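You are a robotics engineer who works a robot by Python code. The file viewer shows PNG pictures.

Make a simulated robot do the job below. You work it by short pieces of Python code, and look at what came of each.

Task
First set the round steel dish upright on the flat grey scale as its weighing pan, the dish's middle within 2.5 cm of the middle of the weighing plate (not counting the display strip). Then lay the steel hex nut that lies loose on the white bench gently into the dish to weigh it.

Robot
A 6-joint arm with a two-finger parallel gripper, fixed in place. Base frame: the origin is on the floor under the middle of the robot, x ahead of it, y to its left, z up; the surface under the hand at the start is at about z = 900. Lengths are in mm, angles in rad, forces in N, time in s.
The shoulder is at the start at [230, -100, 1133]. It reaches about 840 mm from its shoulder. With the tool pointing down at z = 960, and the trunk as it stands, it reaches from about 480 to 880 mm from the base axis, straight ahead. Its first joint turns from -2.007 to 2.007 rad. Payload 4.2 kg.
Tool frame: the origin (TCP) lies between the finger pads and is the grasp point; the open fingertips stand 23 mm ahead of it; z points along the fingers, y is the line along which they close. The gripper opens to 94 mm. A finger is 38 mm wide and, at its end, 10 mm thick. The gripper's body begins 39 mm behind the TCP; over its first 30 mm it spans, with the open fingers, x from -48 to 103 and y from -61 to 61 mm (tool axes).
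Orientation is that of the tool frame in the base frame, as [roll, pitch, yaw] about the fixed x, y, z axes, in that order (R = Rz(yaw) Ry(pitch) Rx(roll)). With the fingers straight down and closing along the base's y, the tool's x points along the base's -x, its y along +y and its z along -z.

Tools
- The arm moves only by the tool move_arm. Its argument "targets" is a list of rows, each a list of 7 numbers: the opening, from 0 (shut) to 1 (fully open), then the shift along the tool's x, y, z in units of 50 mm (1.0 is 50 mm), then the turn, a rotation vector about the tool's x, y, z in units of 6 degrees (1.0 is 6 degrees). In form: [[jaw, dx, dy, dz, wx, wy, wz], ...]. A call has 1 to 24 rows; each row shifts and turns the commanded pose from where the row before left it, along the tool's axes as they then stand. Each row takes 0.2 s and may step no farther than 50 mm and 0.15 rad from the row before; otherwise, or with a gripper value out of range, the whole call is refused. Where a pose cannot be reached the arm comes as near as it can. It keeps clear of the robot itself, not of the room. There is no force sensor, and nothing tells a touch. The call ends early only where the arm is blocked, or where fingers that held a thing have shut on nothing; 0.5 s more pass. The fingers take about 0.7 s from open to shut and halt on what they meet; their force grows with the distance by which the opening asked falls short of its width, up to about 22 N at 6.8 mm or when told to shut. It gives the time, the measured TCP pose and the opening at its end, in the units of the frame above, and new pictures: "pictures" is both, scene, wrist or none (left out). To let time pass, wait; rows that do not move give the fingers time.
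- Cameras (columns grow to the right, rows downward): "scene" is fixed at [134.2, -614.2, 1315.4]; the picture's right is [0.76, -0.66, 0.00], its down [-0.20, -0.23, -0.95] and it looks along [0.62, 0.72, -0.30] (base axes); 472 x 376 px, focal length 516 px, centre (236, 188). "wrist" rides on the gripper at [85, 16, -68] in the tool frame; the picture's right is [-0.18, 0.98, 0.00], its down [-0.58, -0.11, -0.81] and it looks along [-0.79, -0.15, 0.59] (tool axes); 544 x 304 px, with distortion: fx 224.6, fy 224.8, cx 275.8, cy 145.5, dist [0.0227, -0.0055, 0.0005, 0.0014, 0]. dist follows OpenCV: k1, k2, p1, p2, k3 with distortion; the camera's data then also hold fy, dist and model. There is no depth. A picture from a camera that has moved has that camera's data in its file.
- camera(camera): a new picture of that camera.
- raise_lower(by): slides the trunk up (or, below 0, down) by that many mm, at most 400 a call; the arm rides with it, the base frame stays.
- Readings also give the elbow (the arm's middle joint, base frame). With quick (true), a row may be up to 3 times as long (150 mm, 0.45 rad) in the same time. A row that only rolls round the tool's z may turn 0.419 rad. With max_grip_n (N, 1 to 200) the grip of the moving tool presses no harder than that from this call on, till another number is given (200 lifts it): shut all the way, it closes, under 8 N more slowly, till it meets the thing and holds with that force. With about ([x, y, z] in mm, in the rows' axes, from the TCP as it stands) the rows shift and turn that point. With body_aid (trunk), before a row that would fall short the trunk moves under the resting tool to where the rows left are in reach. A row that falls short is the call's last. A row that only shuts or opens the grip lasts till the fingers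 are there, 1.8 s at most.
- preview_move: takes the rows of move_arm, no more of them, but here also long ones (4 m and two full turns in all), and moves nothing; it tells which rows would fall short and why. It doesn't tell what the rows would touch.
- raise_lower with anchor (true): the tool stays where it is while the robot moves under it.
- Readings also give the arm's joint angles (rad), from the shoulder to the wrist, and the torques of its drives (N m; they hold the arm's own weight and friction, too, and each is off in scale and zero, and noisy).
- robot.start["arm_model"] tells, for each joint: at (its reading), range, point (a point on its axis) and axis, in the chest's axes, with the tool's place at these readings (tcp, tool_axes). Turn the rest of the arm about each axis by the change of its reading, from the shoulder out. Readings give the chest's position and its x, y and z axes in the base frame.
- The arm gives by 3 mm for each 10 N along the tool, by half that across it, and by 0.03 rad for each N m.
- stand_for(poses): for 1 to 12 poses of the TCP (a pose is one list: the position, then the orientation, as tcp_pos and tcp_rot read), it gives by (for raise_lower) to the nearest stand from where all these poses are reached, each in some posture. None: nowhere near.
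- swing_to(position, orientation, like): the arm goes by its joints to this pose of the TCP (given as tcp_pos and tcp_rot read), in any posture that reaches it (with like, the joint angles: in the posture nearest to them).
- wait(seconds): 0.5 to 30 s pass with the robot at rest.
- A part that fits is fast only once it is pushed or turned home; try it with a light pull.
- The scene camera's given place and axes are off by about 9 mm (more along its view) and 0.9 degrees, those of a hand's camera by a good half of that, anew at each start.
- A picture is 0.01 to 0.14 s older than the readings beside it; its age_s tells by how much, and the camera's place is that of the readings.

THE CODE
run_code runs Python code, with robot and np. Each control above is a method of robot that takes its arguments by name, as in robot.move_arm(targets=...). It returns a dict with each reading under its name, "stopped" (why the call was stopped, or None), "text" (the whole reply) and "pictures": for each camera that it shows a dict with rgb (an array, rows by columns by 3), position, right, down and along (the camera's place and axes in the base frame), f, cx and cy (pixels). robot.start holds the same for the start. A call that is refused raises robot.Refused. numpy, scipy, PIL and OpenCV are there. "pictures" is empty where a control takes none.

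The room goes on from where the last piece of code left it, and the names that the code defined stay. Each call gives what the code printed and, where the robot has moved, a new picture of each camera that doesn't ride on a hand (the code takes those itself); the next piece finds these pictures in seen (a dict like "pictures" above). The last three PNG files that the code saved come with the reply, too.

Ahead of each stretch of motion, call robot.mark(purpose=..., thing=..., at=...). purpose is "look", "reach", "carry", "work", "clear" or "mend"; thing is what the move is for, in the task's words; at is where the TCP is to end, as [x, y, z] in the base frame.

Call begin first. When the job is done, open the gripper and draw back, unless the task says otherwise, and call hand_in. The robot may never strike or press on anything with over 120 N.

Request:
begin()

```text
The code runs in /workdir/runs/start0.
clock: 0.0
tcp_pos: [502.4, 35.2, 1250.3]
tcp_rot: [3.141, 0.0, -3.141]
gripper_width: 94.2
joint angles: [-0.463, -0.115, 0.0, 1.986, 0.0, 1.271, 0.461]
joint torques: [-0.21, -5.44, 0.0, -6.04, -0.02, 0.04, 0.01]
elbow: [229.0, -102.5, 1482.2]
trunk travel left (down, up): [-728.0, 262.0]
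chest position: [231.1, -0.6, 1133.0]
chest axes: [[1.0, 0.0004, 0.0], [-0.0004, 1.0, 0.0], [0.0, 0.0, 1.0]]
at 0 s; pictures: scene
```

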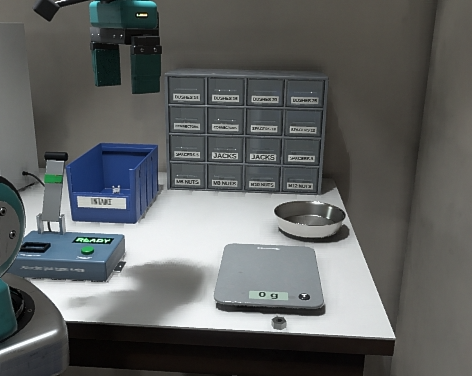

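```python
from PIL import Image
import cv2
print({k:v for k,v in robot.start.items() if k not in('pictures',)})
s=robot.camera(camera='scene'); w=robot.camera(camera='wrist')
S0=s['pictures']['scene']; W0=w['pictures']['wrist']
for p in (S0,W0): print({k:v for k,v in p.items() if k!='rgb'})
def save(p,name,sc=3,box=None):
    im=Image.fromarray(p['rgb'].astype(np.uint8))
    if box: im=im.crop(box)
    im.resize((im.width*sc,im.height*sc),Image.LANCZOS).save(name)
save(S0,'s0.png');save(W0,'w0.png');save(S0,'s0c.png',6,(190,180,400,350))
```

```text
{'stopped': None, 'text': 'clock: 0.0\ntcp_pos: [502.4, 35.2, 1250.3]\ntcp_rot: [3.141, 0.0, -3.141]\ngripper_width: 94.2\njoint angles: [-0.463, -0.115, 0.0, 1.986, 0.0, 1.271, 0.461]\njoint torques: [-0.21, -5.44, 0.0, -6.04, -0.02, 0.04, 0.01]\nelbow: [229.0, -102.5, 1482.2]\ntrunk travel left (down, up): [-728.0, 262.0]\nchest position: [231.1, -0.6, 1133.0]\nchest axes: [[1.0, 0.0004, 0.0], [-0.0004, 1.0, 0.0], [0.0, 0.0, 1.0]]', 'clock': 0.0, 'tcp_pos': [502.4, 35.2, 1250.3], 'tcp_rot': [3.141, 0.0, -3.141], 'gripper_width': 94.2, 'joint angles': [-0.463, -0.115, 0.0, 1.986, 0.0, 1.271, 0.461], 'joint torques': [-0.21, -5.44, 0.0, -6.04, -0.02, 0.04, 0.01], 'elbow': [229.0, -102.5, 1482.2], 'trunk travel left (down, up)': [-728.0, 262.0], 'chest position': [231.1, -0.6, 1133.0], 'chest axes': [[1.0, 0.0004, 0.0], [-0.0004, 1.0, 0.0], [0.0, 0.0, 1.0]], 'arm_model': {'at': [-0.46164, -0.11554, 0.0, 1.98653, 0.0, 1.2706, 0.46129], 'range': [[-1.95477, 1.95477], [-0.31416, 2.70526], [0.0, 0.0], [0.03491, 2.56563], [-1.46608, 1.46608], [-2.00713, 2.00713], [-3.00197, 3.00197]], 'point': [[0.0, -100.0, -99.9], [0.0, -99.9, 0.1], [-10.9, -105.3, 104.3], [-3.7, -101.7, 351.8], [206.2, 2.7, 317.4], [271.3, 35.1, 294.9], [271.3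, 35.1, 224.9]], 'axis': [[0.0, 0.0, -1.0], [-0.4454, 0.8953, -0.0001], [0.0, 0.0, 0.0], [-0.4454, 0.8953, -0.0001], [-0.2647, -0.1317, -0.9553], [-0.4455, 0.8953, 0.0], [0.0, 0.0, -1.0]], 'slides': [False, False, False, False, False, False, False], 'tcp': [271.3, 35.1, 117.9], 'tool_axes': [[-1.0, -0.0005, 0.0], [-0.0005, 1.0, 0.0], [0.0, 0.0, -1.0]]}}
{'position': array([ 134.2, -614.2, 1315.4]), 'right': array([ 0.7556, -0.655 ,  0.    ]), 'down': array([-0.1969, -0.2271, -0.9538]), 'along': array([ 0.6247,  0.7207, -0.3005]), 'f': 516.5, 'cx': 236.0, 'cy': 188.0, 'age_s': 0.022}
{'position': array([ 416.1,   51.6, 1319.8]), 'right': array([1.837e-01, 9.830e-01, 4.000e-04]), 'down': array([ 0.5825, -0.1092,  0.8055]), 'along': array([ 0.7918, -0.1476, -0.5927]), 'f': 224.6, 'cx': 275.8, 'cy': 145.5, 'fy': 224.8, 'dist': array([ 0.0227, -0.0055,  0.0005,  0.0014,  0.    ]), 'model': 'radial', 'age_s': 0.051}
at 0 s; pictures: s0.png, w0.png, s0c.png
```

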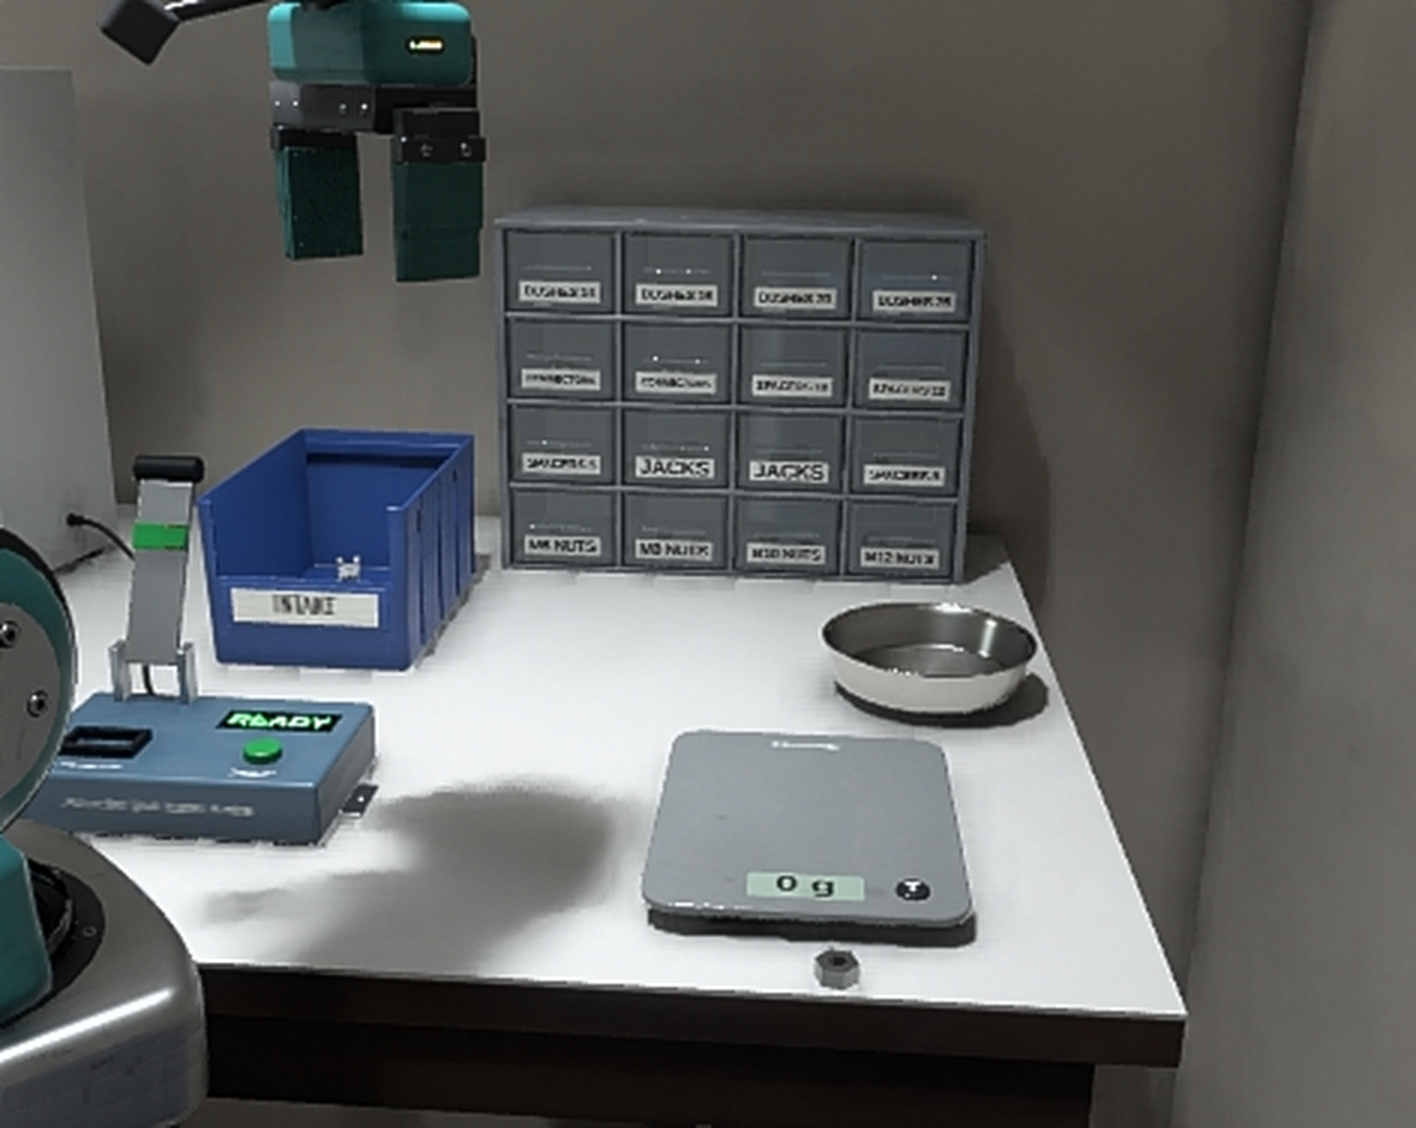

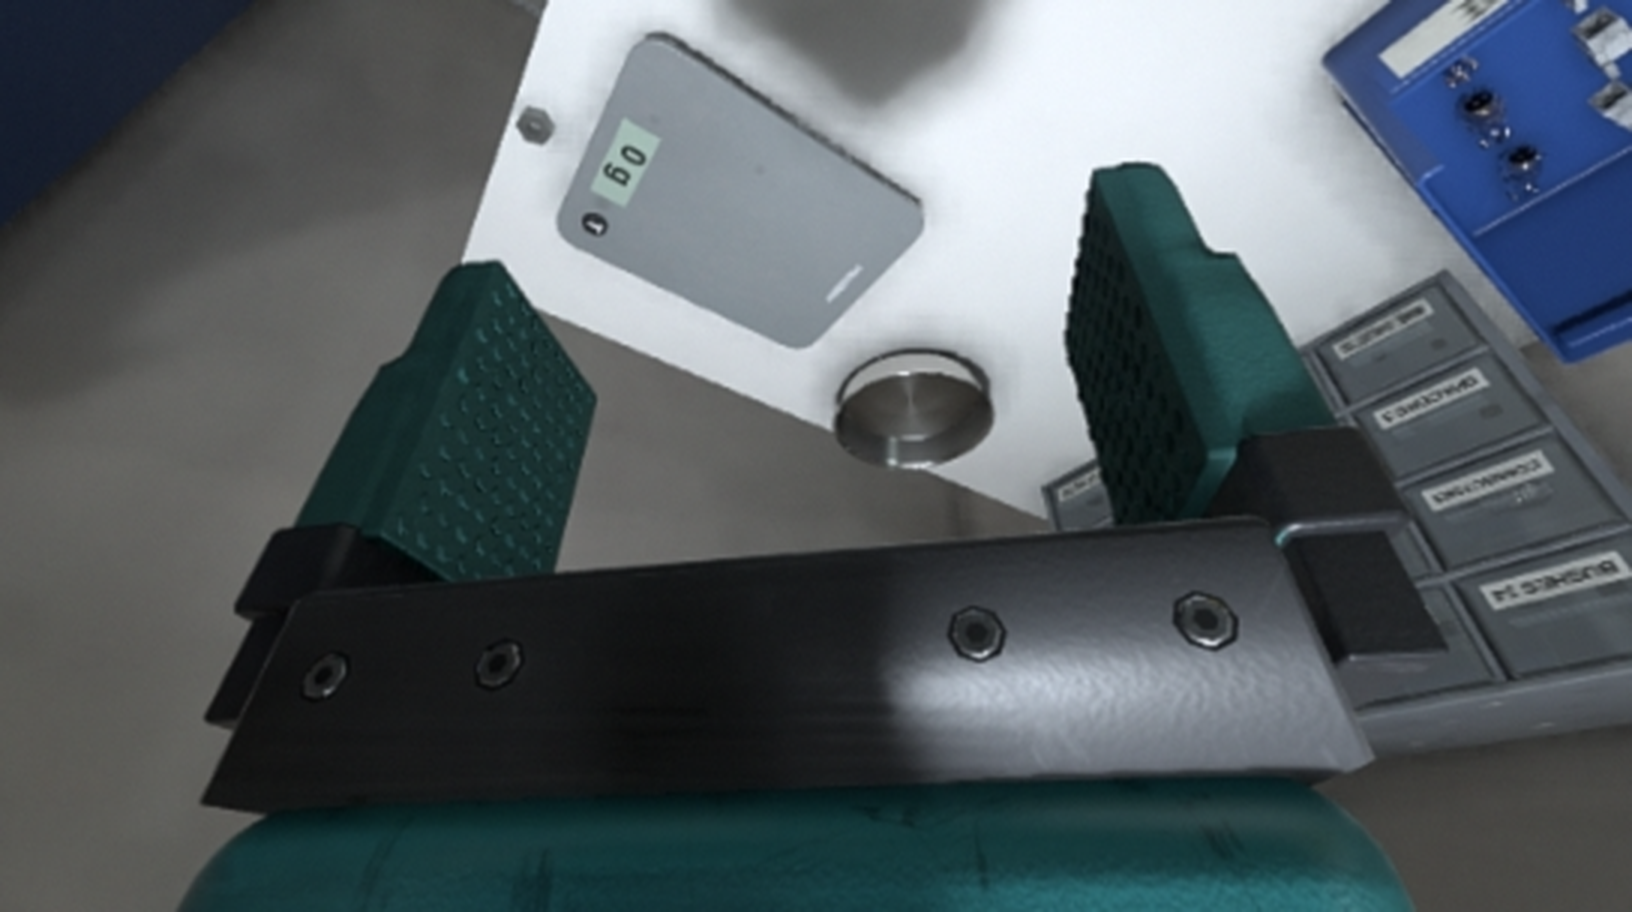

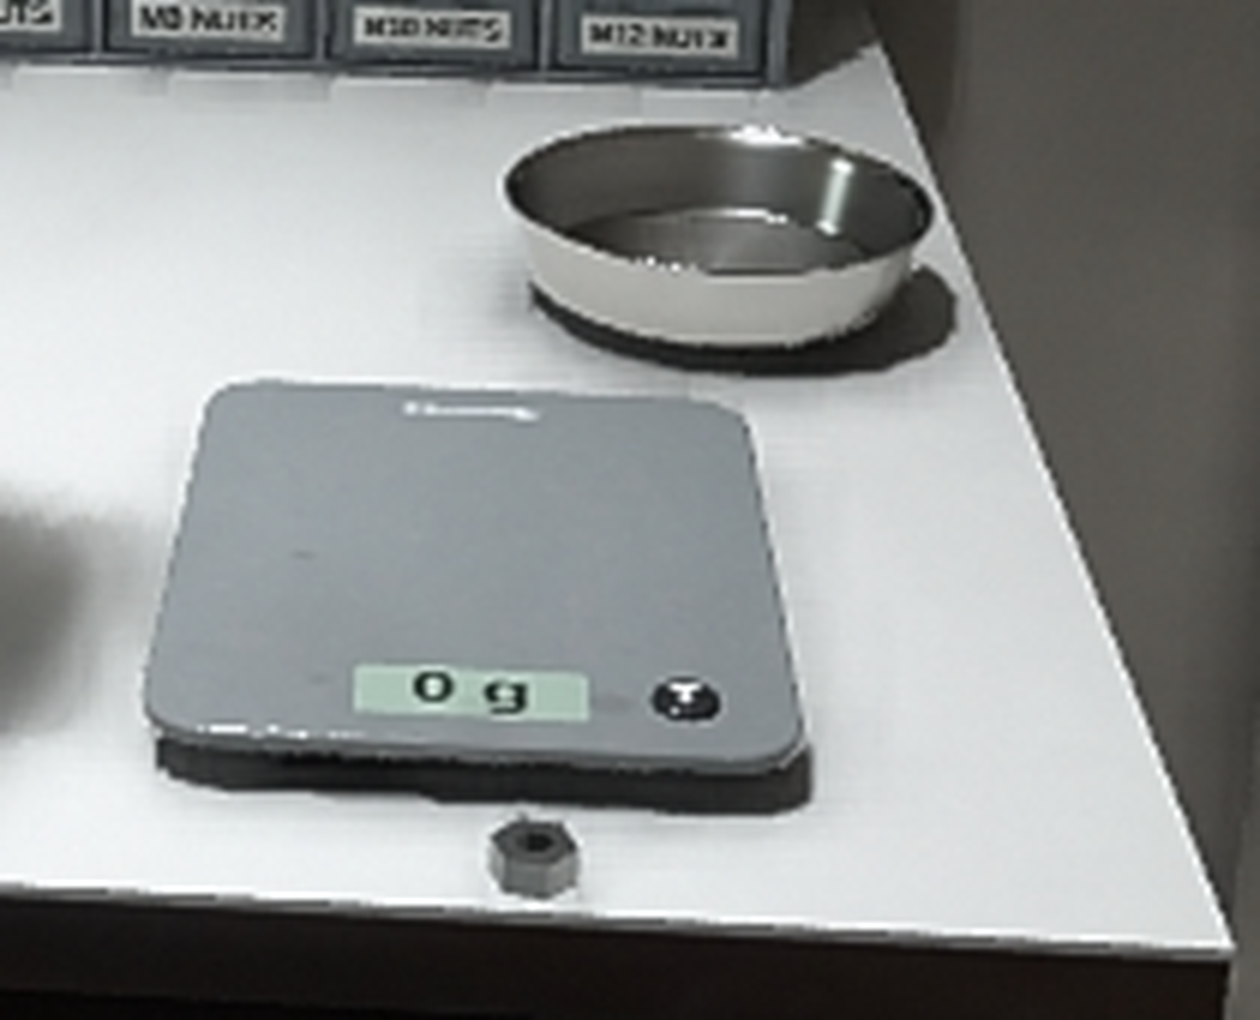

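```python
from scipy.spatial.transform import Rotation as Rot
from scipy.optimize import least_squares
np.set_printoptions(precision=3,suppress=True)
def KD(p):
    K=np.array([[p['f'],0,p['cx']],[0,p.get('fy',p['f']),p['cy']],[0,0,1.]]); d=np.array(p.get('dist',np.zeros(5)),float); return K,d
def RC(p): return np.array([p['right'],p['down'],p['along']],float)
def ray(p,uv):
    K,d=KD(p); n=cv2.undistortPoints(np.array(uv,float).reshape(1,1,2),K,d).ravel()
    v=RC(p).T@np.array([n[0],n[1],1]); return np.array(p['position'],float),v/np.linalg.norm(v)
def onz(p,uv,z):
    o,v=ray(p,uv); return o+v*(z-o[2])/v[2]
def proj(p,X):
    K,d=KD(p); X=np.atleast_2d(X).astype(float); Xc=(X-p['position'])@RC(p).T
    return cv2.projectPoints(Xc,np.zeros(3),np.zeros(3),K,d)[0].reshape(-1,2)
def tri(*obs):
    A=np.zeros((3,3));b=np.zeros(3);rs=[]
    for p,uv in obs:
        o,v=ray(p,uv);M=np.eye(3)-np.outer(v,v);A+=M;b+=M@o;rs.append((o,M))
    X=np.linalg.solve(A,b);return X,[round(float(np.linalg.norm(M@(X-o))),1) for o,M in rs]
sc=lambda x,y:(190+x/6,180+y/6); wc=lambda x,y:(x/3,y/3)
print('nut top',tri((S0,sc(535,843)),(W0,wc(535,127))))
print('tare',tri((S0,sc(686,700)),(W0,wc(594,224))))
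print('disp',tri((S0,sc(470,692)),(W0,wc(625,163))))
print('logo',tri((S0,sc(470,410)),(W0,wc(845,283))))
print('dish rim',tri((S0,sc(718,198)),(W0,wc(914,419))))
print('bench corner',onz(S0,sc(1232,952),900),onz(S0,sc(0,885),900),onz(S0,sc(880,45),900))
for q in [(548,0),(463,260),(540,310),(1045,520)]: print(onz(W0,wc(*q),900))
save(W0,'w0c.png',7,(160,0,350,170))
```

```text
nut top (array([ 603.381, -167.832,  915.179]), [0.9, 0.9])
tare (array([ 667.828, -158.023,  926.116]), [1.9, 1.9])
disp (array([ 630.159, -118.646,  925.094]), [1.4, 1.4])
logo (array([749.719,   3.179, 926.999]), [2.1, 2.1])
dish rim (array([902.036,  40.346, 947.226]), [0.0, 0.0])
bench corner [ 708.678 -289.481  900.   ] [509.494 -80.018 900.   ] [1204.893  208.427  900.   ]
[ 545.716 -130.812  900.   ]
[ 699.156 -287.45   900.   ]
[ 757.491 -256.317  900.   ]
[1201.407  183.584  900.   ]
at 0 s; pictures: w0c.png
```

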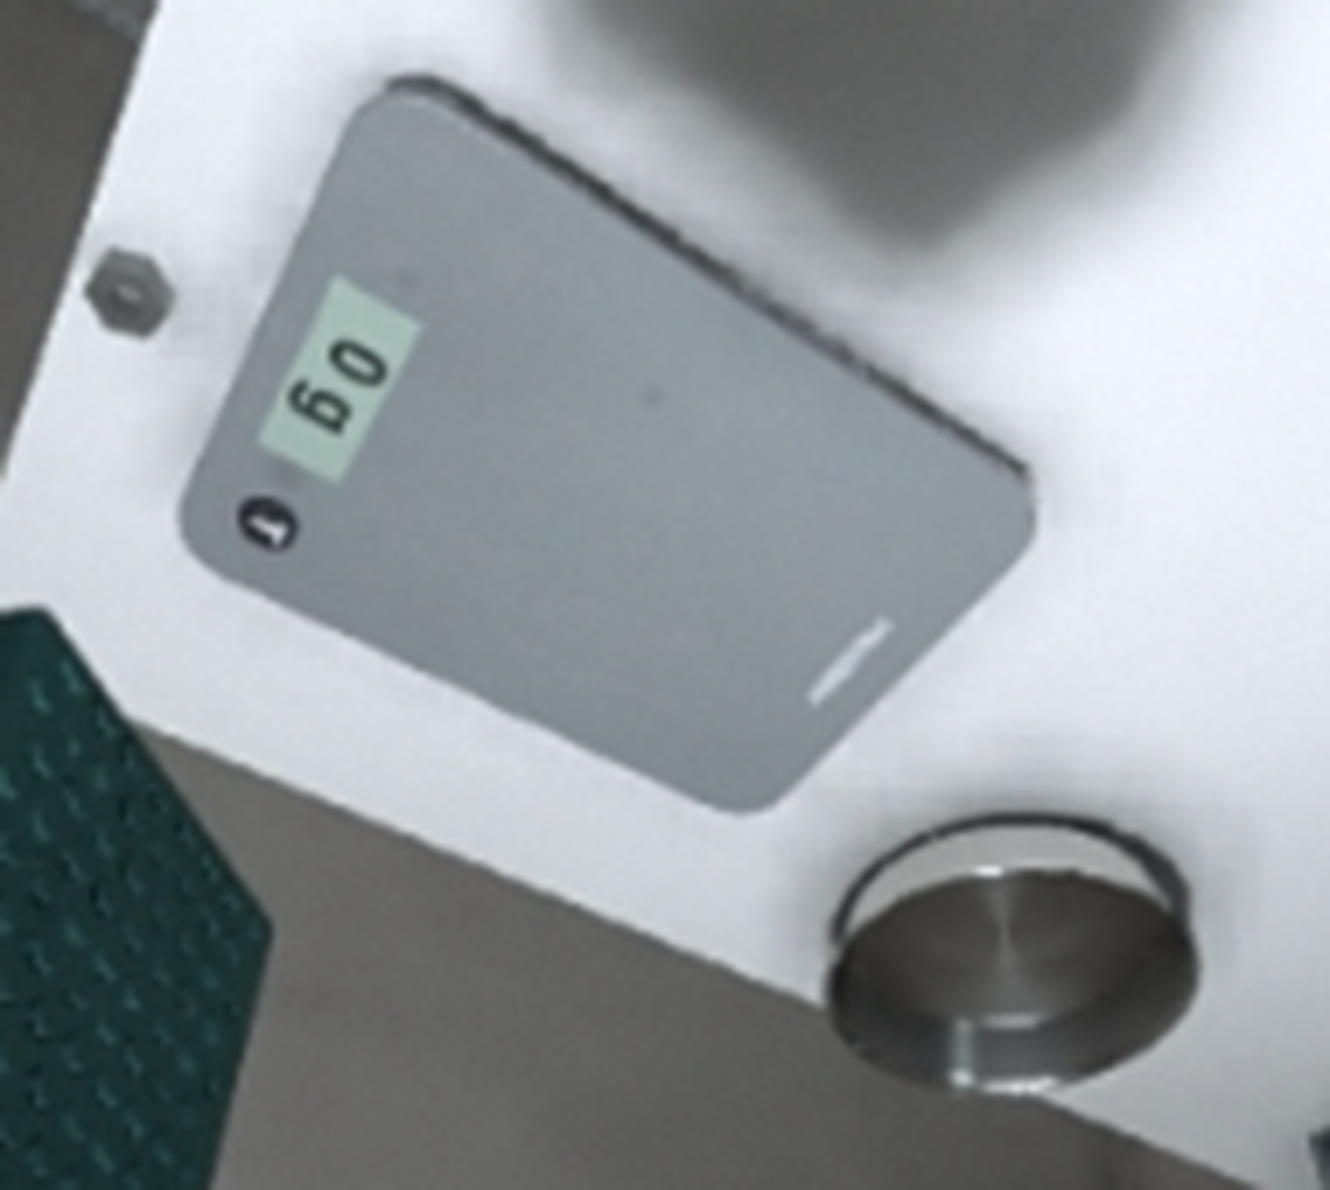

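```python
w7=lambda x,y:(160+x/7,y/7)
rimS=[sc(*q) for q in [(503,186),(530,152),(600,130),(680,124),(760,130),(850,150),(910,180),(934,212),(910,246),(850,268),(760,275),(680,268),(600,250),(530,220)]]
rimW=[w7(*q) for q in [(826,995),(850,935),(910,893),(990,870),(1070,870),(1150,895),(1198,960),(1180,1020),(1120,1070),(1020,1095),(940,1088),(860,1050)]]
def fitcirc(obs,x0,zfix=None):
    def f(x):
        r=[]
        for p,pts in obs:
            for uv in pts:
                X=onz(p,uv,zfix if zfix else x[2]); r.append(np.hypot(*(X[:2]-x[:2]))-x[3])
        return r
    o=least_squares(f,x0); return o.x,np.std(o.fun)
print(fitcirc([(S0,rimS),(W0,rimW)],[900,40,945,70]))
for z in (935,940,945,950):
    print(z,fitcirc([(S0,rimS)],[900,40,z,70],z),fitcirc([(W0,rimW)],[900,40,z,70],z))
baseW=[w7(*q) for q in [(832,930),(860,875),(930,830),(1020,812),(1110,826),(1170,865),(1190,910)]]
baseS=[sc(*q) for q in [(530,300),(570,335),(640,360),(720,373)]]
for z in (900,905,910): print('base',fitcirc([(W0,baseW)],[900,40,z,60],z))
# scale outline
edgesW={'near':[(345,130),(187,490)],'right':[(230,578),(710,805)],'far':[(780,800),(1028,548)],'left':[(450,112),(1010,470)]}
edgesS={'near':[(200,738),(740,768)],'right':[(802,725),(748,425)],'far':[(700,398),(250,380)],'left':[(205,405),(147,700)]}
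for k in edgesW:
    print(k,[onz(W0,w7(*q),925) for q in edgesW[k]],[onz(S0,sc(*q),925) for q in edgesS[k]])
print([onz(W0,w7(*q),925) for q in [(337,275),(422,322),(335,484),(258,441)]])
print('nut',[onz(W0,w7(*q),912) for q in [(84,292),(112,250),(152,256),(175,297),(150,337),(108,330)]])
print('cabinet',onz(S0,(168,190),900),onz(S0,(321,194),900))
```

```text
(array([907.218,  41.092, 947.471,  72.678]), np.float64(3.117517422255873))
935 (array([930.16 ,  64.822, 935.   ,  75.641]), np.float64(2.1825037094792092)) (array([927.217,  38.987, 914.877,  74.651]), np.float64(0.9955107731069275))
940 (array([919.698,  55.897, 940.   ,  74.647]), np.float64(2.1538167524283436)) (array([920.576,  39.151, 940.   ,  73.681]), np.float64(0.9825753416181712))
945 (array([909.236,  46.972, 942.484,  73.653]), np.float64(2.125129794918754)) (array([913.934,  39.315, 924.944,  72.711]), np.float64(0.9696399107797548))
950 (array([898.774,  38.047, 950.   ,  72.659]), np.float64(2.096442837666868)) (array([907.293,  39.479, 950.   ,  71.741]), np.float64(0.956704479621923))
base (array([934.842,  39.589, 899.985,  74.403]), np.float64(0.1963046499475968))
base (array([928.664,  39.733, 865.469,  73.517]), np.float64(0.19396657666519837))
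base (array([922.485,  39.876, 870.362,  72.631]), np.float64(0.19162850297411133))
near [array([571.378, -90.502, 925.   ]), array([ 656.131, -177.163,  925.   ])] [array([562.252, -91.857, 925.   ]), array([ 651.708, -188.082,  925.   ])]
right [array([ 687.229, -179.79 ,  925.   ]), array([810.348, -58.462, 925.   ])] [array([ 678.861, -184.635,  925.   ]), array([805.121, -58.111, 925.   ])]
far [array([812.479, -33.349, 925.   ]), array([721.037,  61.278, 925.   ])] [array([809.227, -35.196, 925.   ]), array([713.25 ,  66.259, 925.   ])]
left [array([572.078, -64.371, 925.   ]), array([693.221,  58.145, 925.   ])] [array([690.444,  60.806, 925.   ]), array([564.056, -68.772, 925.   ])]
[array([ 604.158, -107.391,  925.   ]), array([620.073, -90.733, 925.   ]), array([ 661.971, -134.165,  925.   ]), array([ 644.995, -149.557,  925.   ])]
nut [array([ 602.605, -181.15 ,  912.   ]), array([ 593.542, -167.683,  912.   ]), array([ 596.867, -158.225,  912.   ]), array([ 608.216, -157.937,  912.   ]), array([ 617.464, -170.423,  912.   ]), array([ 613.56 , -180.638,  912.   ])]
cabinet [850.39  486.532 900.   ] [1129.786  199.414  900.   ]
at 0 s; pictures: none, as the robot has not moved
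```

```python
from PIL import ImageDraw
def overlay(p,name,curves,sc=6,box=None,cols=('red','lime','cyan','yellow','magenta','orange')):
    im=Image.fromarray(p['rgb'].astype(np.uint8)); box=box or (0,0,im.width,im.height)
    im=im.crop(box); im=im.resize((im.width*sc,im.height*sc),Image.BICUBIC); d=ImageDraw.Draw(im)
    for i,c in enumerate(curves):
        for u,v in (proj(p,c)-box[:2])*sc: d.ellipse([u-1.5,v-1.5,u+1.5,v+1.5],fill=cols[i%len(cols)])
    im.save(name)
def circ(x,y,z,r,n=72):
    a=np.linspace(0,2*np.pi,n,endpoint=False); return np.c_[x+r*np.cos(a),y+r*np.sin(a),np.full(n,z)]
save(S0,'d0.png',14,(265,192,360,250))
overlay(S0,'d1.png',[circ(909,47,945,74),circ(909,47,912,65),circ(909,47,902,66)],14,(265,192,360,250))
def Rtool(az,tilt=0):
    # tool y points outward at azimuth az (deg); tool z leans inward by tilt
    a=np.radians(az);t=np.radians(tilt);o=np.array([np.cos(a),np.sin(a),0]);up=np.array([0,0,1.])
    z=-up*np.cos(t)-o*np.sin(t); y=o*np.cos(t)-up*np.sin(t); return np.c_[np.cross(y,z),y,z]
cmdP=np.array(robot.start['tcp_pos']); cmdR=Rot.from_euler('xyz',robot.start['tcp_rot']).as_matrix(); cmdJ=1.0
def rows_from(poses):
    P,R=cmdP.copy(),cmdR.copy(); rows=[]
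    for p,r,j in poses:
        d=R.T@(p-P)/50; w=Rot.from_matrix(R.T@r).as_rotvec()/np.radians(6)
        rows.append([float(np.clip(j,0,1))]+[float(v) for v in d]+[float(v) for v in w]); P,R=p,r
    return rows
def ease(t): return 0.5-0.5*np.cos(np.pi*t)
def path(P1,R1=None,J1=None,n=8,ctrl=()):
    R1=cmdR if R1 is None else R1; J1=cmdJ if J1 is None else J1
    pts=[cmdP]+[np.array(c,float) for c in ctrl]+[np.array(P1,float)]
    def bez(t):
        q=pts
        while len(q)>1: q=[a*(1-t)+b*t for a,b in zip(q,q[1:])]
        return q[0]
    ts=np.linspace(0,1,300);B=np.array([bez(t) for t in ts]);L=np.r_[0,np.cumsum(np.linalg.norm(np.diff(B,axis=0),axis=1)+1e-9)]
    rv=Rot.from_matrix(cmdR.T@R1).as_rotvec(); out=[]
    for i in range(1,n+1):
        s=ease(i/n); out.append((bez(np.interp(s*L[-1],L,ts)),cmdR@Rot.from_rotvec(rv*s).as_matrix(),cmdJ+(J1-cmdJ)*s))
    return out
LOG=[]
def go(poses,**kw):
    global cmdP,cmdR,cmdJ
    r=robot.move_arm(targets=rows_from(poses),pictures='both',**kw)
    cmdP,cmdR,cmdJ=poses[-1]; LOG.append(r)
    Rm=Rot.from_euler('xyz',r['tcp_rot']).as_matrix()
    print(r['text']); print('stopped',r['stopped'],'cmd',cmdP,'err',np.array(r['tcp_pos'])-cmdP,'roterr',Rot.from_matrix(Rm@cmdR.T).as_rotvec())
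    return r
for az in (135,150,180):
    R=Rtool(az,15); o=np.array([np.cos(np.radians(az)),np.sin(np.radians(az)),0])
    G=np.array([908,42,946])+72*o
    ps=path(G-65*R[:,2],R,0.5,16)+[(G+3*R[:,2],R,0.5)]
    print(az,robot.preview_move(targets=rows_from(ps))['text'])
print('bin',onz(S0,(137,222),900),onz(S0,(158,196),900),'fixture',onz(S0,(107,281),900),onz(S0,(125,254),900))
```

```text
135 every row is in reach
150 every row is in reach
180 every row is in reach
bin [668.087 336.347 900.   ] [802.931 461.081 900.   ] fixture [486.521 127.687 900.   ] [564.131 204.49  900.   ]
at 0 s; pictures: scene, d0.png, d1.png
```

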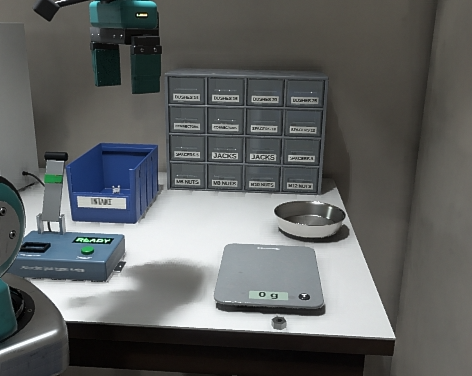

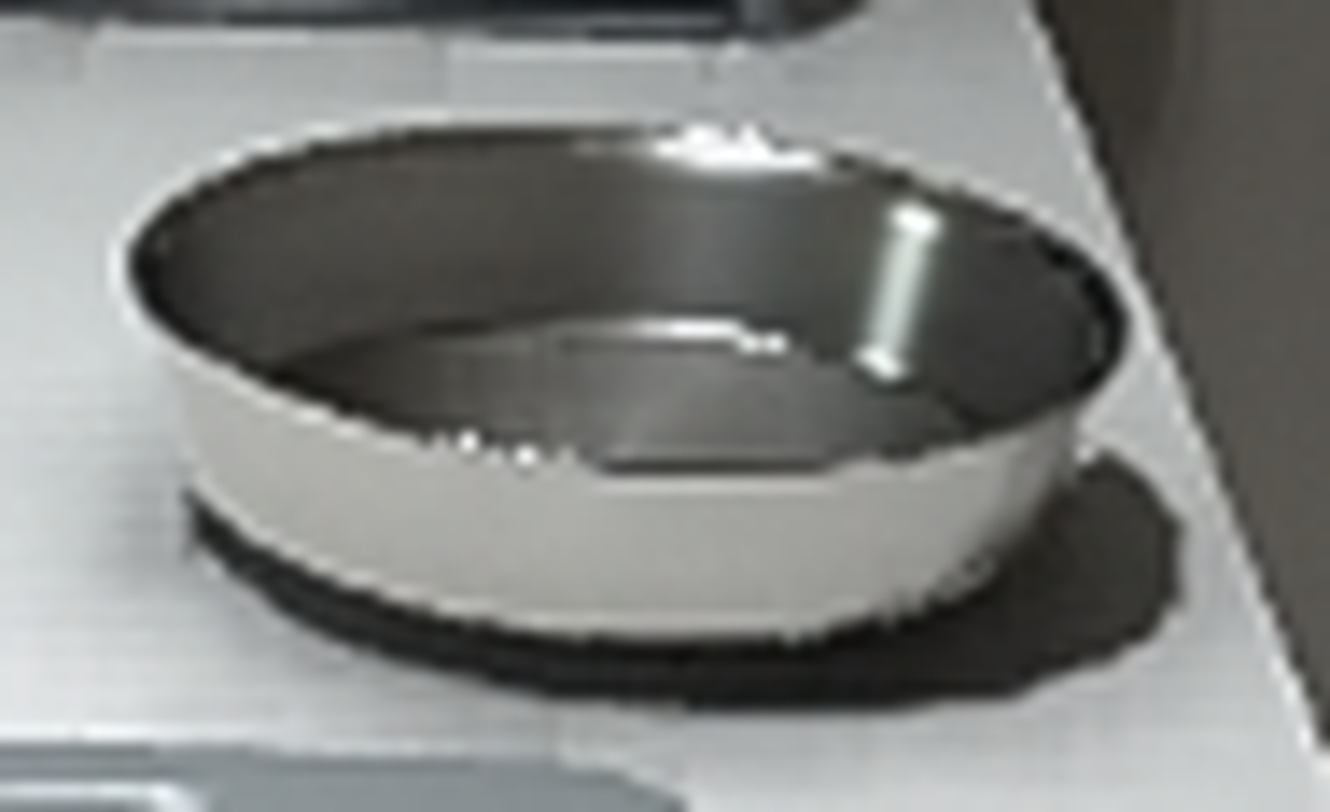

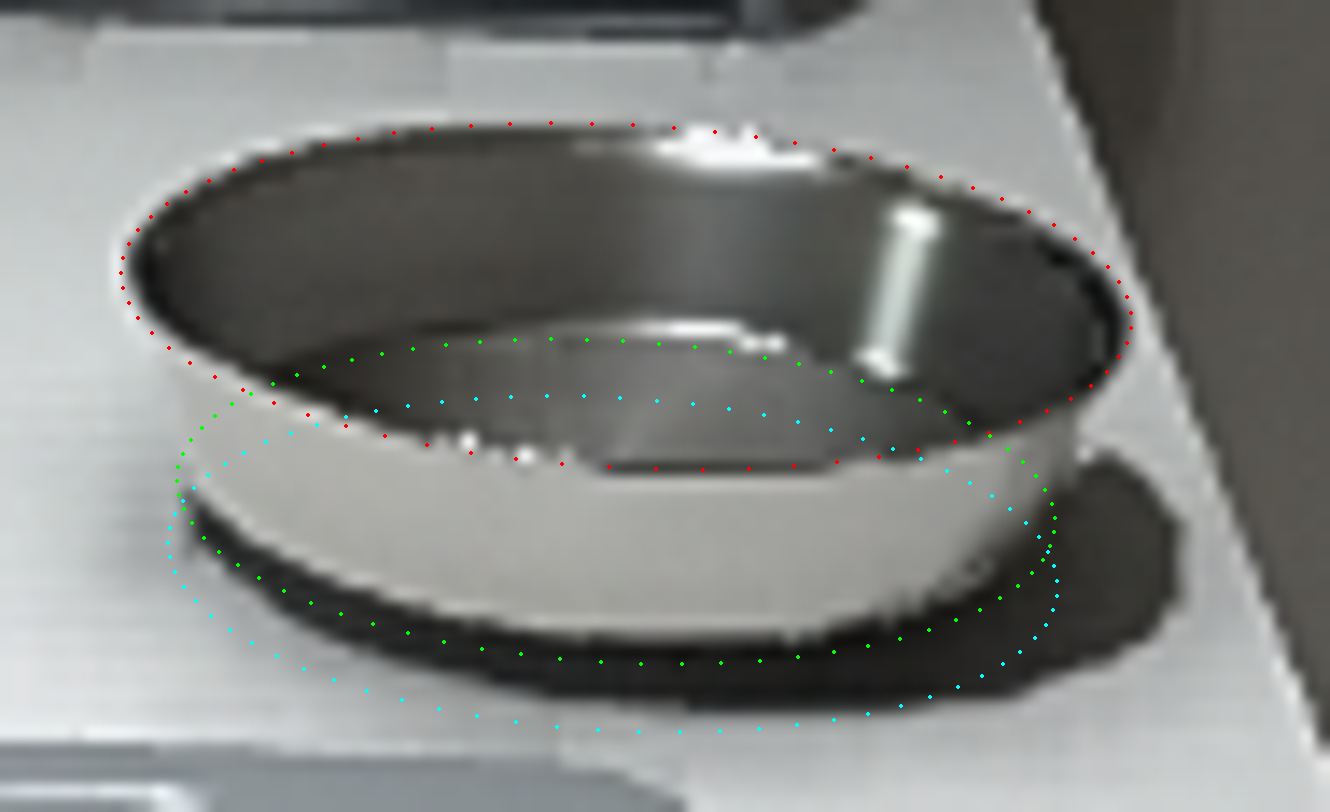

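```python
az=150;R=Rtool(az,13); o=np.array([np.cos(np.radians(az)),np.sin(np.radians(az)),0])
G=np.array([917,44,941])+72*o
robot.mark(purpose='reach',thing='round steel dish',at=[float(v) for v in G])
r=go(path(G-62*R[:,2],R,0.45,19,ctrl=[G-260*R[:,2]]))
S1,W1=r['pictures']['scene'],r['pictures']['wrist']
save(W1,'w1.png');save(S1,'s1.png',6,(190,100,400,270))
```

```text
clock: 4.2
tcp_pos: [841.5, 87.3, 1001.4]
tcp_rot: [-2.917, 0.0, -2.099]
gripper_width: 41.8
joint angles: [-0.382, 1.044, 0.0, 0.984, 0.307, 0.951, -0.925]
joint torques: [0.2, -19.63, 0.1, -5.75, 0.12, -0.17, 0.03]
elbow: [528.7, 21.2, 1276.1]
joints allow a turn about the tool's z of: [3.84, -2.094]
trunk travel left (down, up): [-728.0, 262.0]
chest position: [231.2, -0.6, 1132.9]
chest axes: [[1.0, 0.0, -0.0001], [0.0, 1.0, 0.0], [0.0001, 0.0, 1.0]]
stopped None cmd [ 842.568   86.973 1001.411] err [-1.068  0.327 -0.011] roterr [ 0.001  0.002 -0.005]
at 4 s; pictures: scene, w1.png, s1.png
```

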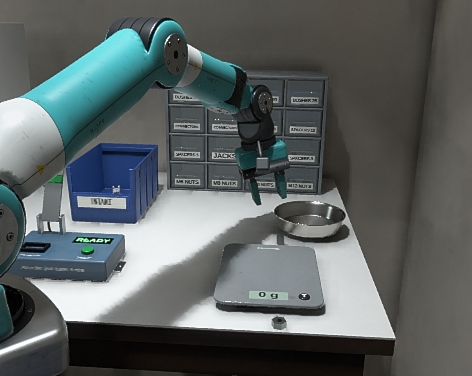

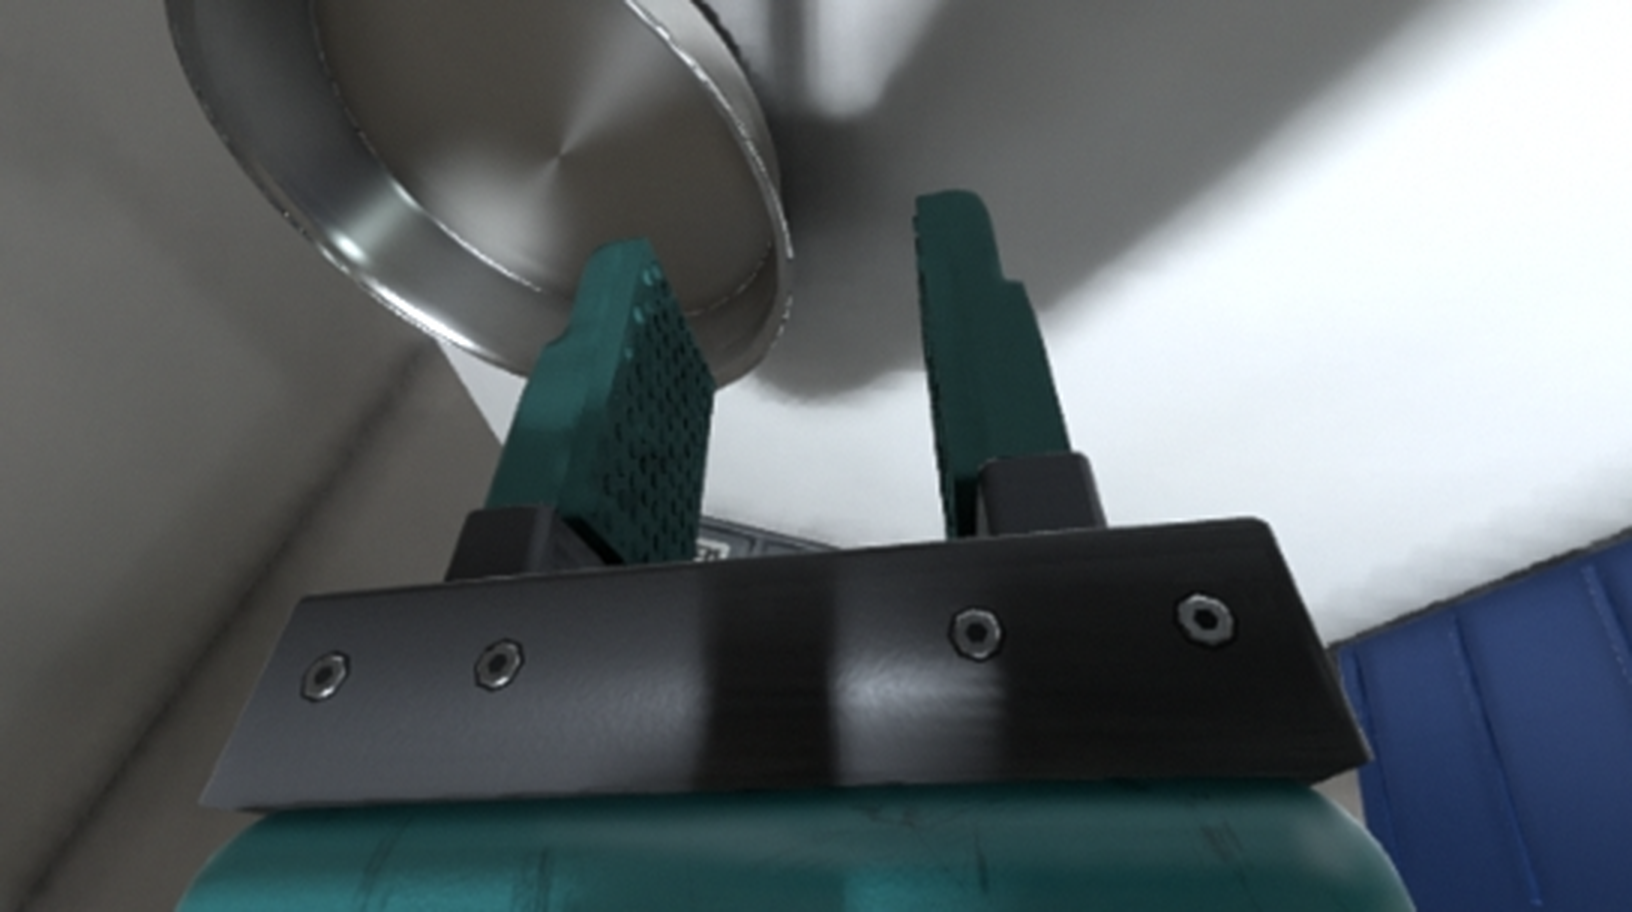

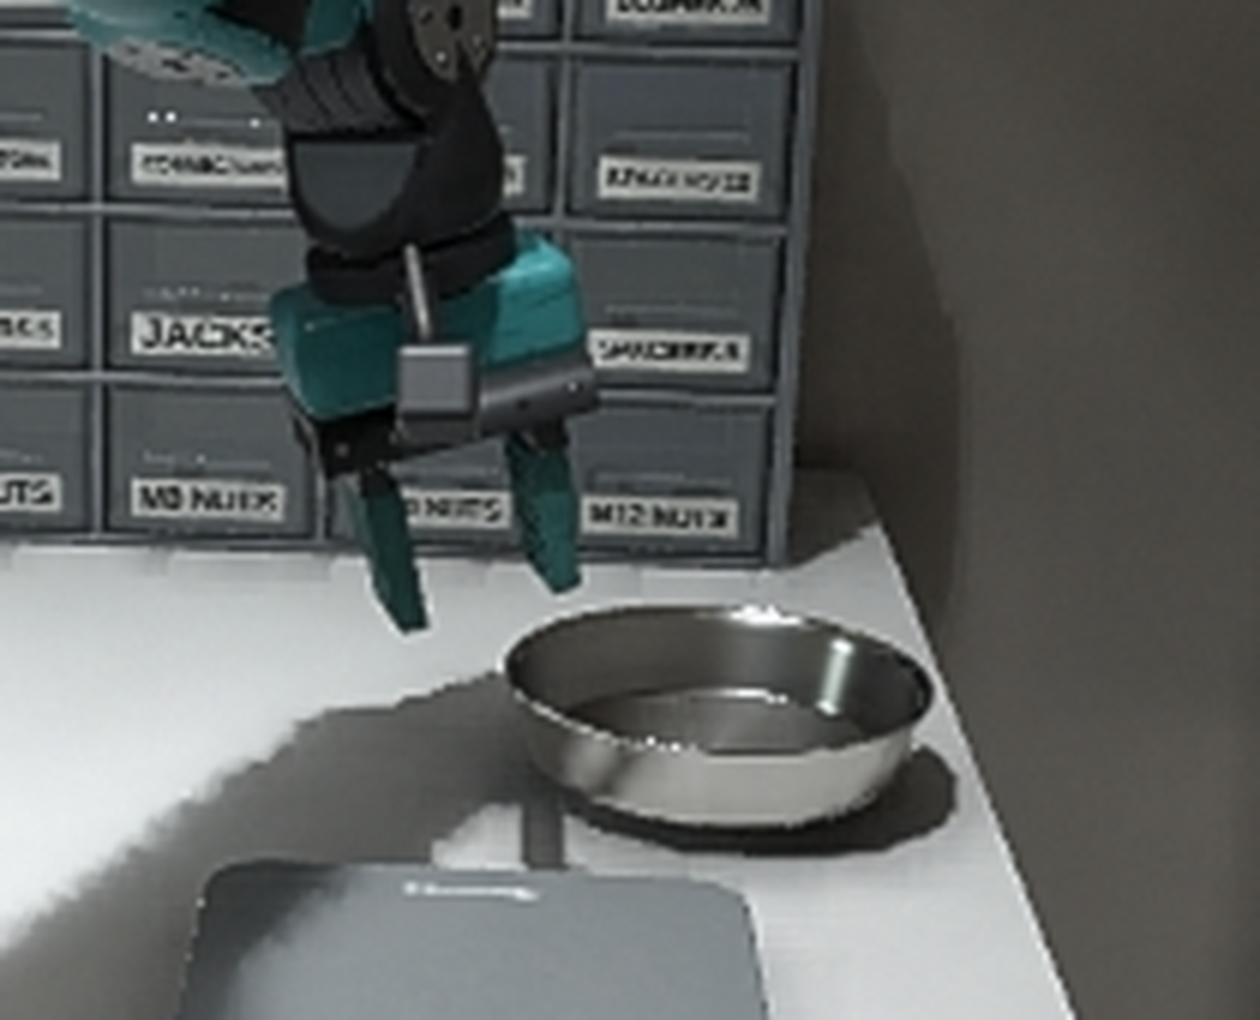

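```python
rimW1=[wc(*q) for q in [(166,10),(182,65),(215,135),(280,212),(345,272),(420,327),(520,375),(730,383),(770,350),(791,300),(792,250),(778,190),(745,125),(700,66),(640,5)]]
floorW1=[wc(*q) for q in [(313,10),(330,75),(362,135),(400,188),(460,243),(540,290),(700,313),(740,290),(770,248)]]
print(fitcirc([(W0,rimW),(W1,rimW1)],[900,40,945,70]))
print(fitcirc([(S0,rimS),(W1,rimW1)],[900,40,945,70]))
print('floor centre',tri((W0,w7(1008,945)),(W1,wc(560,154))))
for z in (935,940,945):
    print(z,fitcirc([(W1,rimW1)],[900,40,z,70],z))
for z in (900,905,910,915):
    print(z,onz(W1,wc(560,154),z),fitcirc([(W1,floorW1)],[900,40,z,70],z))
def pose(r): return np.array(r['tcp_pos']),Rot.from_euler('xyz',r['tcp_rot']).as_matrix()
def fing(r):
    P,R=pose(r);h=r['gripper_width']/2;out=[]
    for s in(-1,1):
        for x in np.linspace(-19,19,10): out.append([x,s*h,23])
        for x in (-19,19):
            for z in np.linspace(-20,23,10): out.append([x,s*h,z])
            out.append([x,s*(h+10),23])
    return P+np.array(out)@R.T
r1=r
overlay(W1,'o1.png',[fing(r1)],3); overlay(W0,'o0.png',[fing(robot.start)],3); overlay(S1,'o2.png',[fing(r1)],10,(230,130,360,250))
```

```text
(array([919.911,  38.281, 946.839,  73.53 ]), np.float64(5.449680494436148))
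(array([922.14 ,  42.828, 944.253,  74.704]), np.float64(7.852796632258456))
floor centre (array([940.794,  40.708, 902.109]), [2.5, 2.5])
935 (array([ 942.187,   42.298, 2234.588,   81.097]), np.float64(0.6145165617944749))
940 (array([935.657,  41.785, 940.   ,  78.011]), np.float64(0.5911331322725377))
945 (array([929.128,  41.271, 944.98 ,  74.925]), np.float64(0.5677497001660422))
900 [945.444  42.861 900.   ] (array([947.209,  43.334, 904.728,  69.924]), np.float64(0.5213242115086386))
905 [940.19   42.438 905.   ] (array([ 941.902,   42.897, 2162.515,   67.823]), np.float64(0.5056594215037139))
910 [934.936  42.016 910.   ] (array([ 936.595,   42.46 , 2151.23 ,   65.722]), np.float64(0.4899946315496886))
915 [929.683  41.593 915.   ] (array([931.288,  42.024, 985.264,  63.621]), np.float64(0.4743298414807922))
at 4 s; pictures: o1.png, o0.png, o2.png
```

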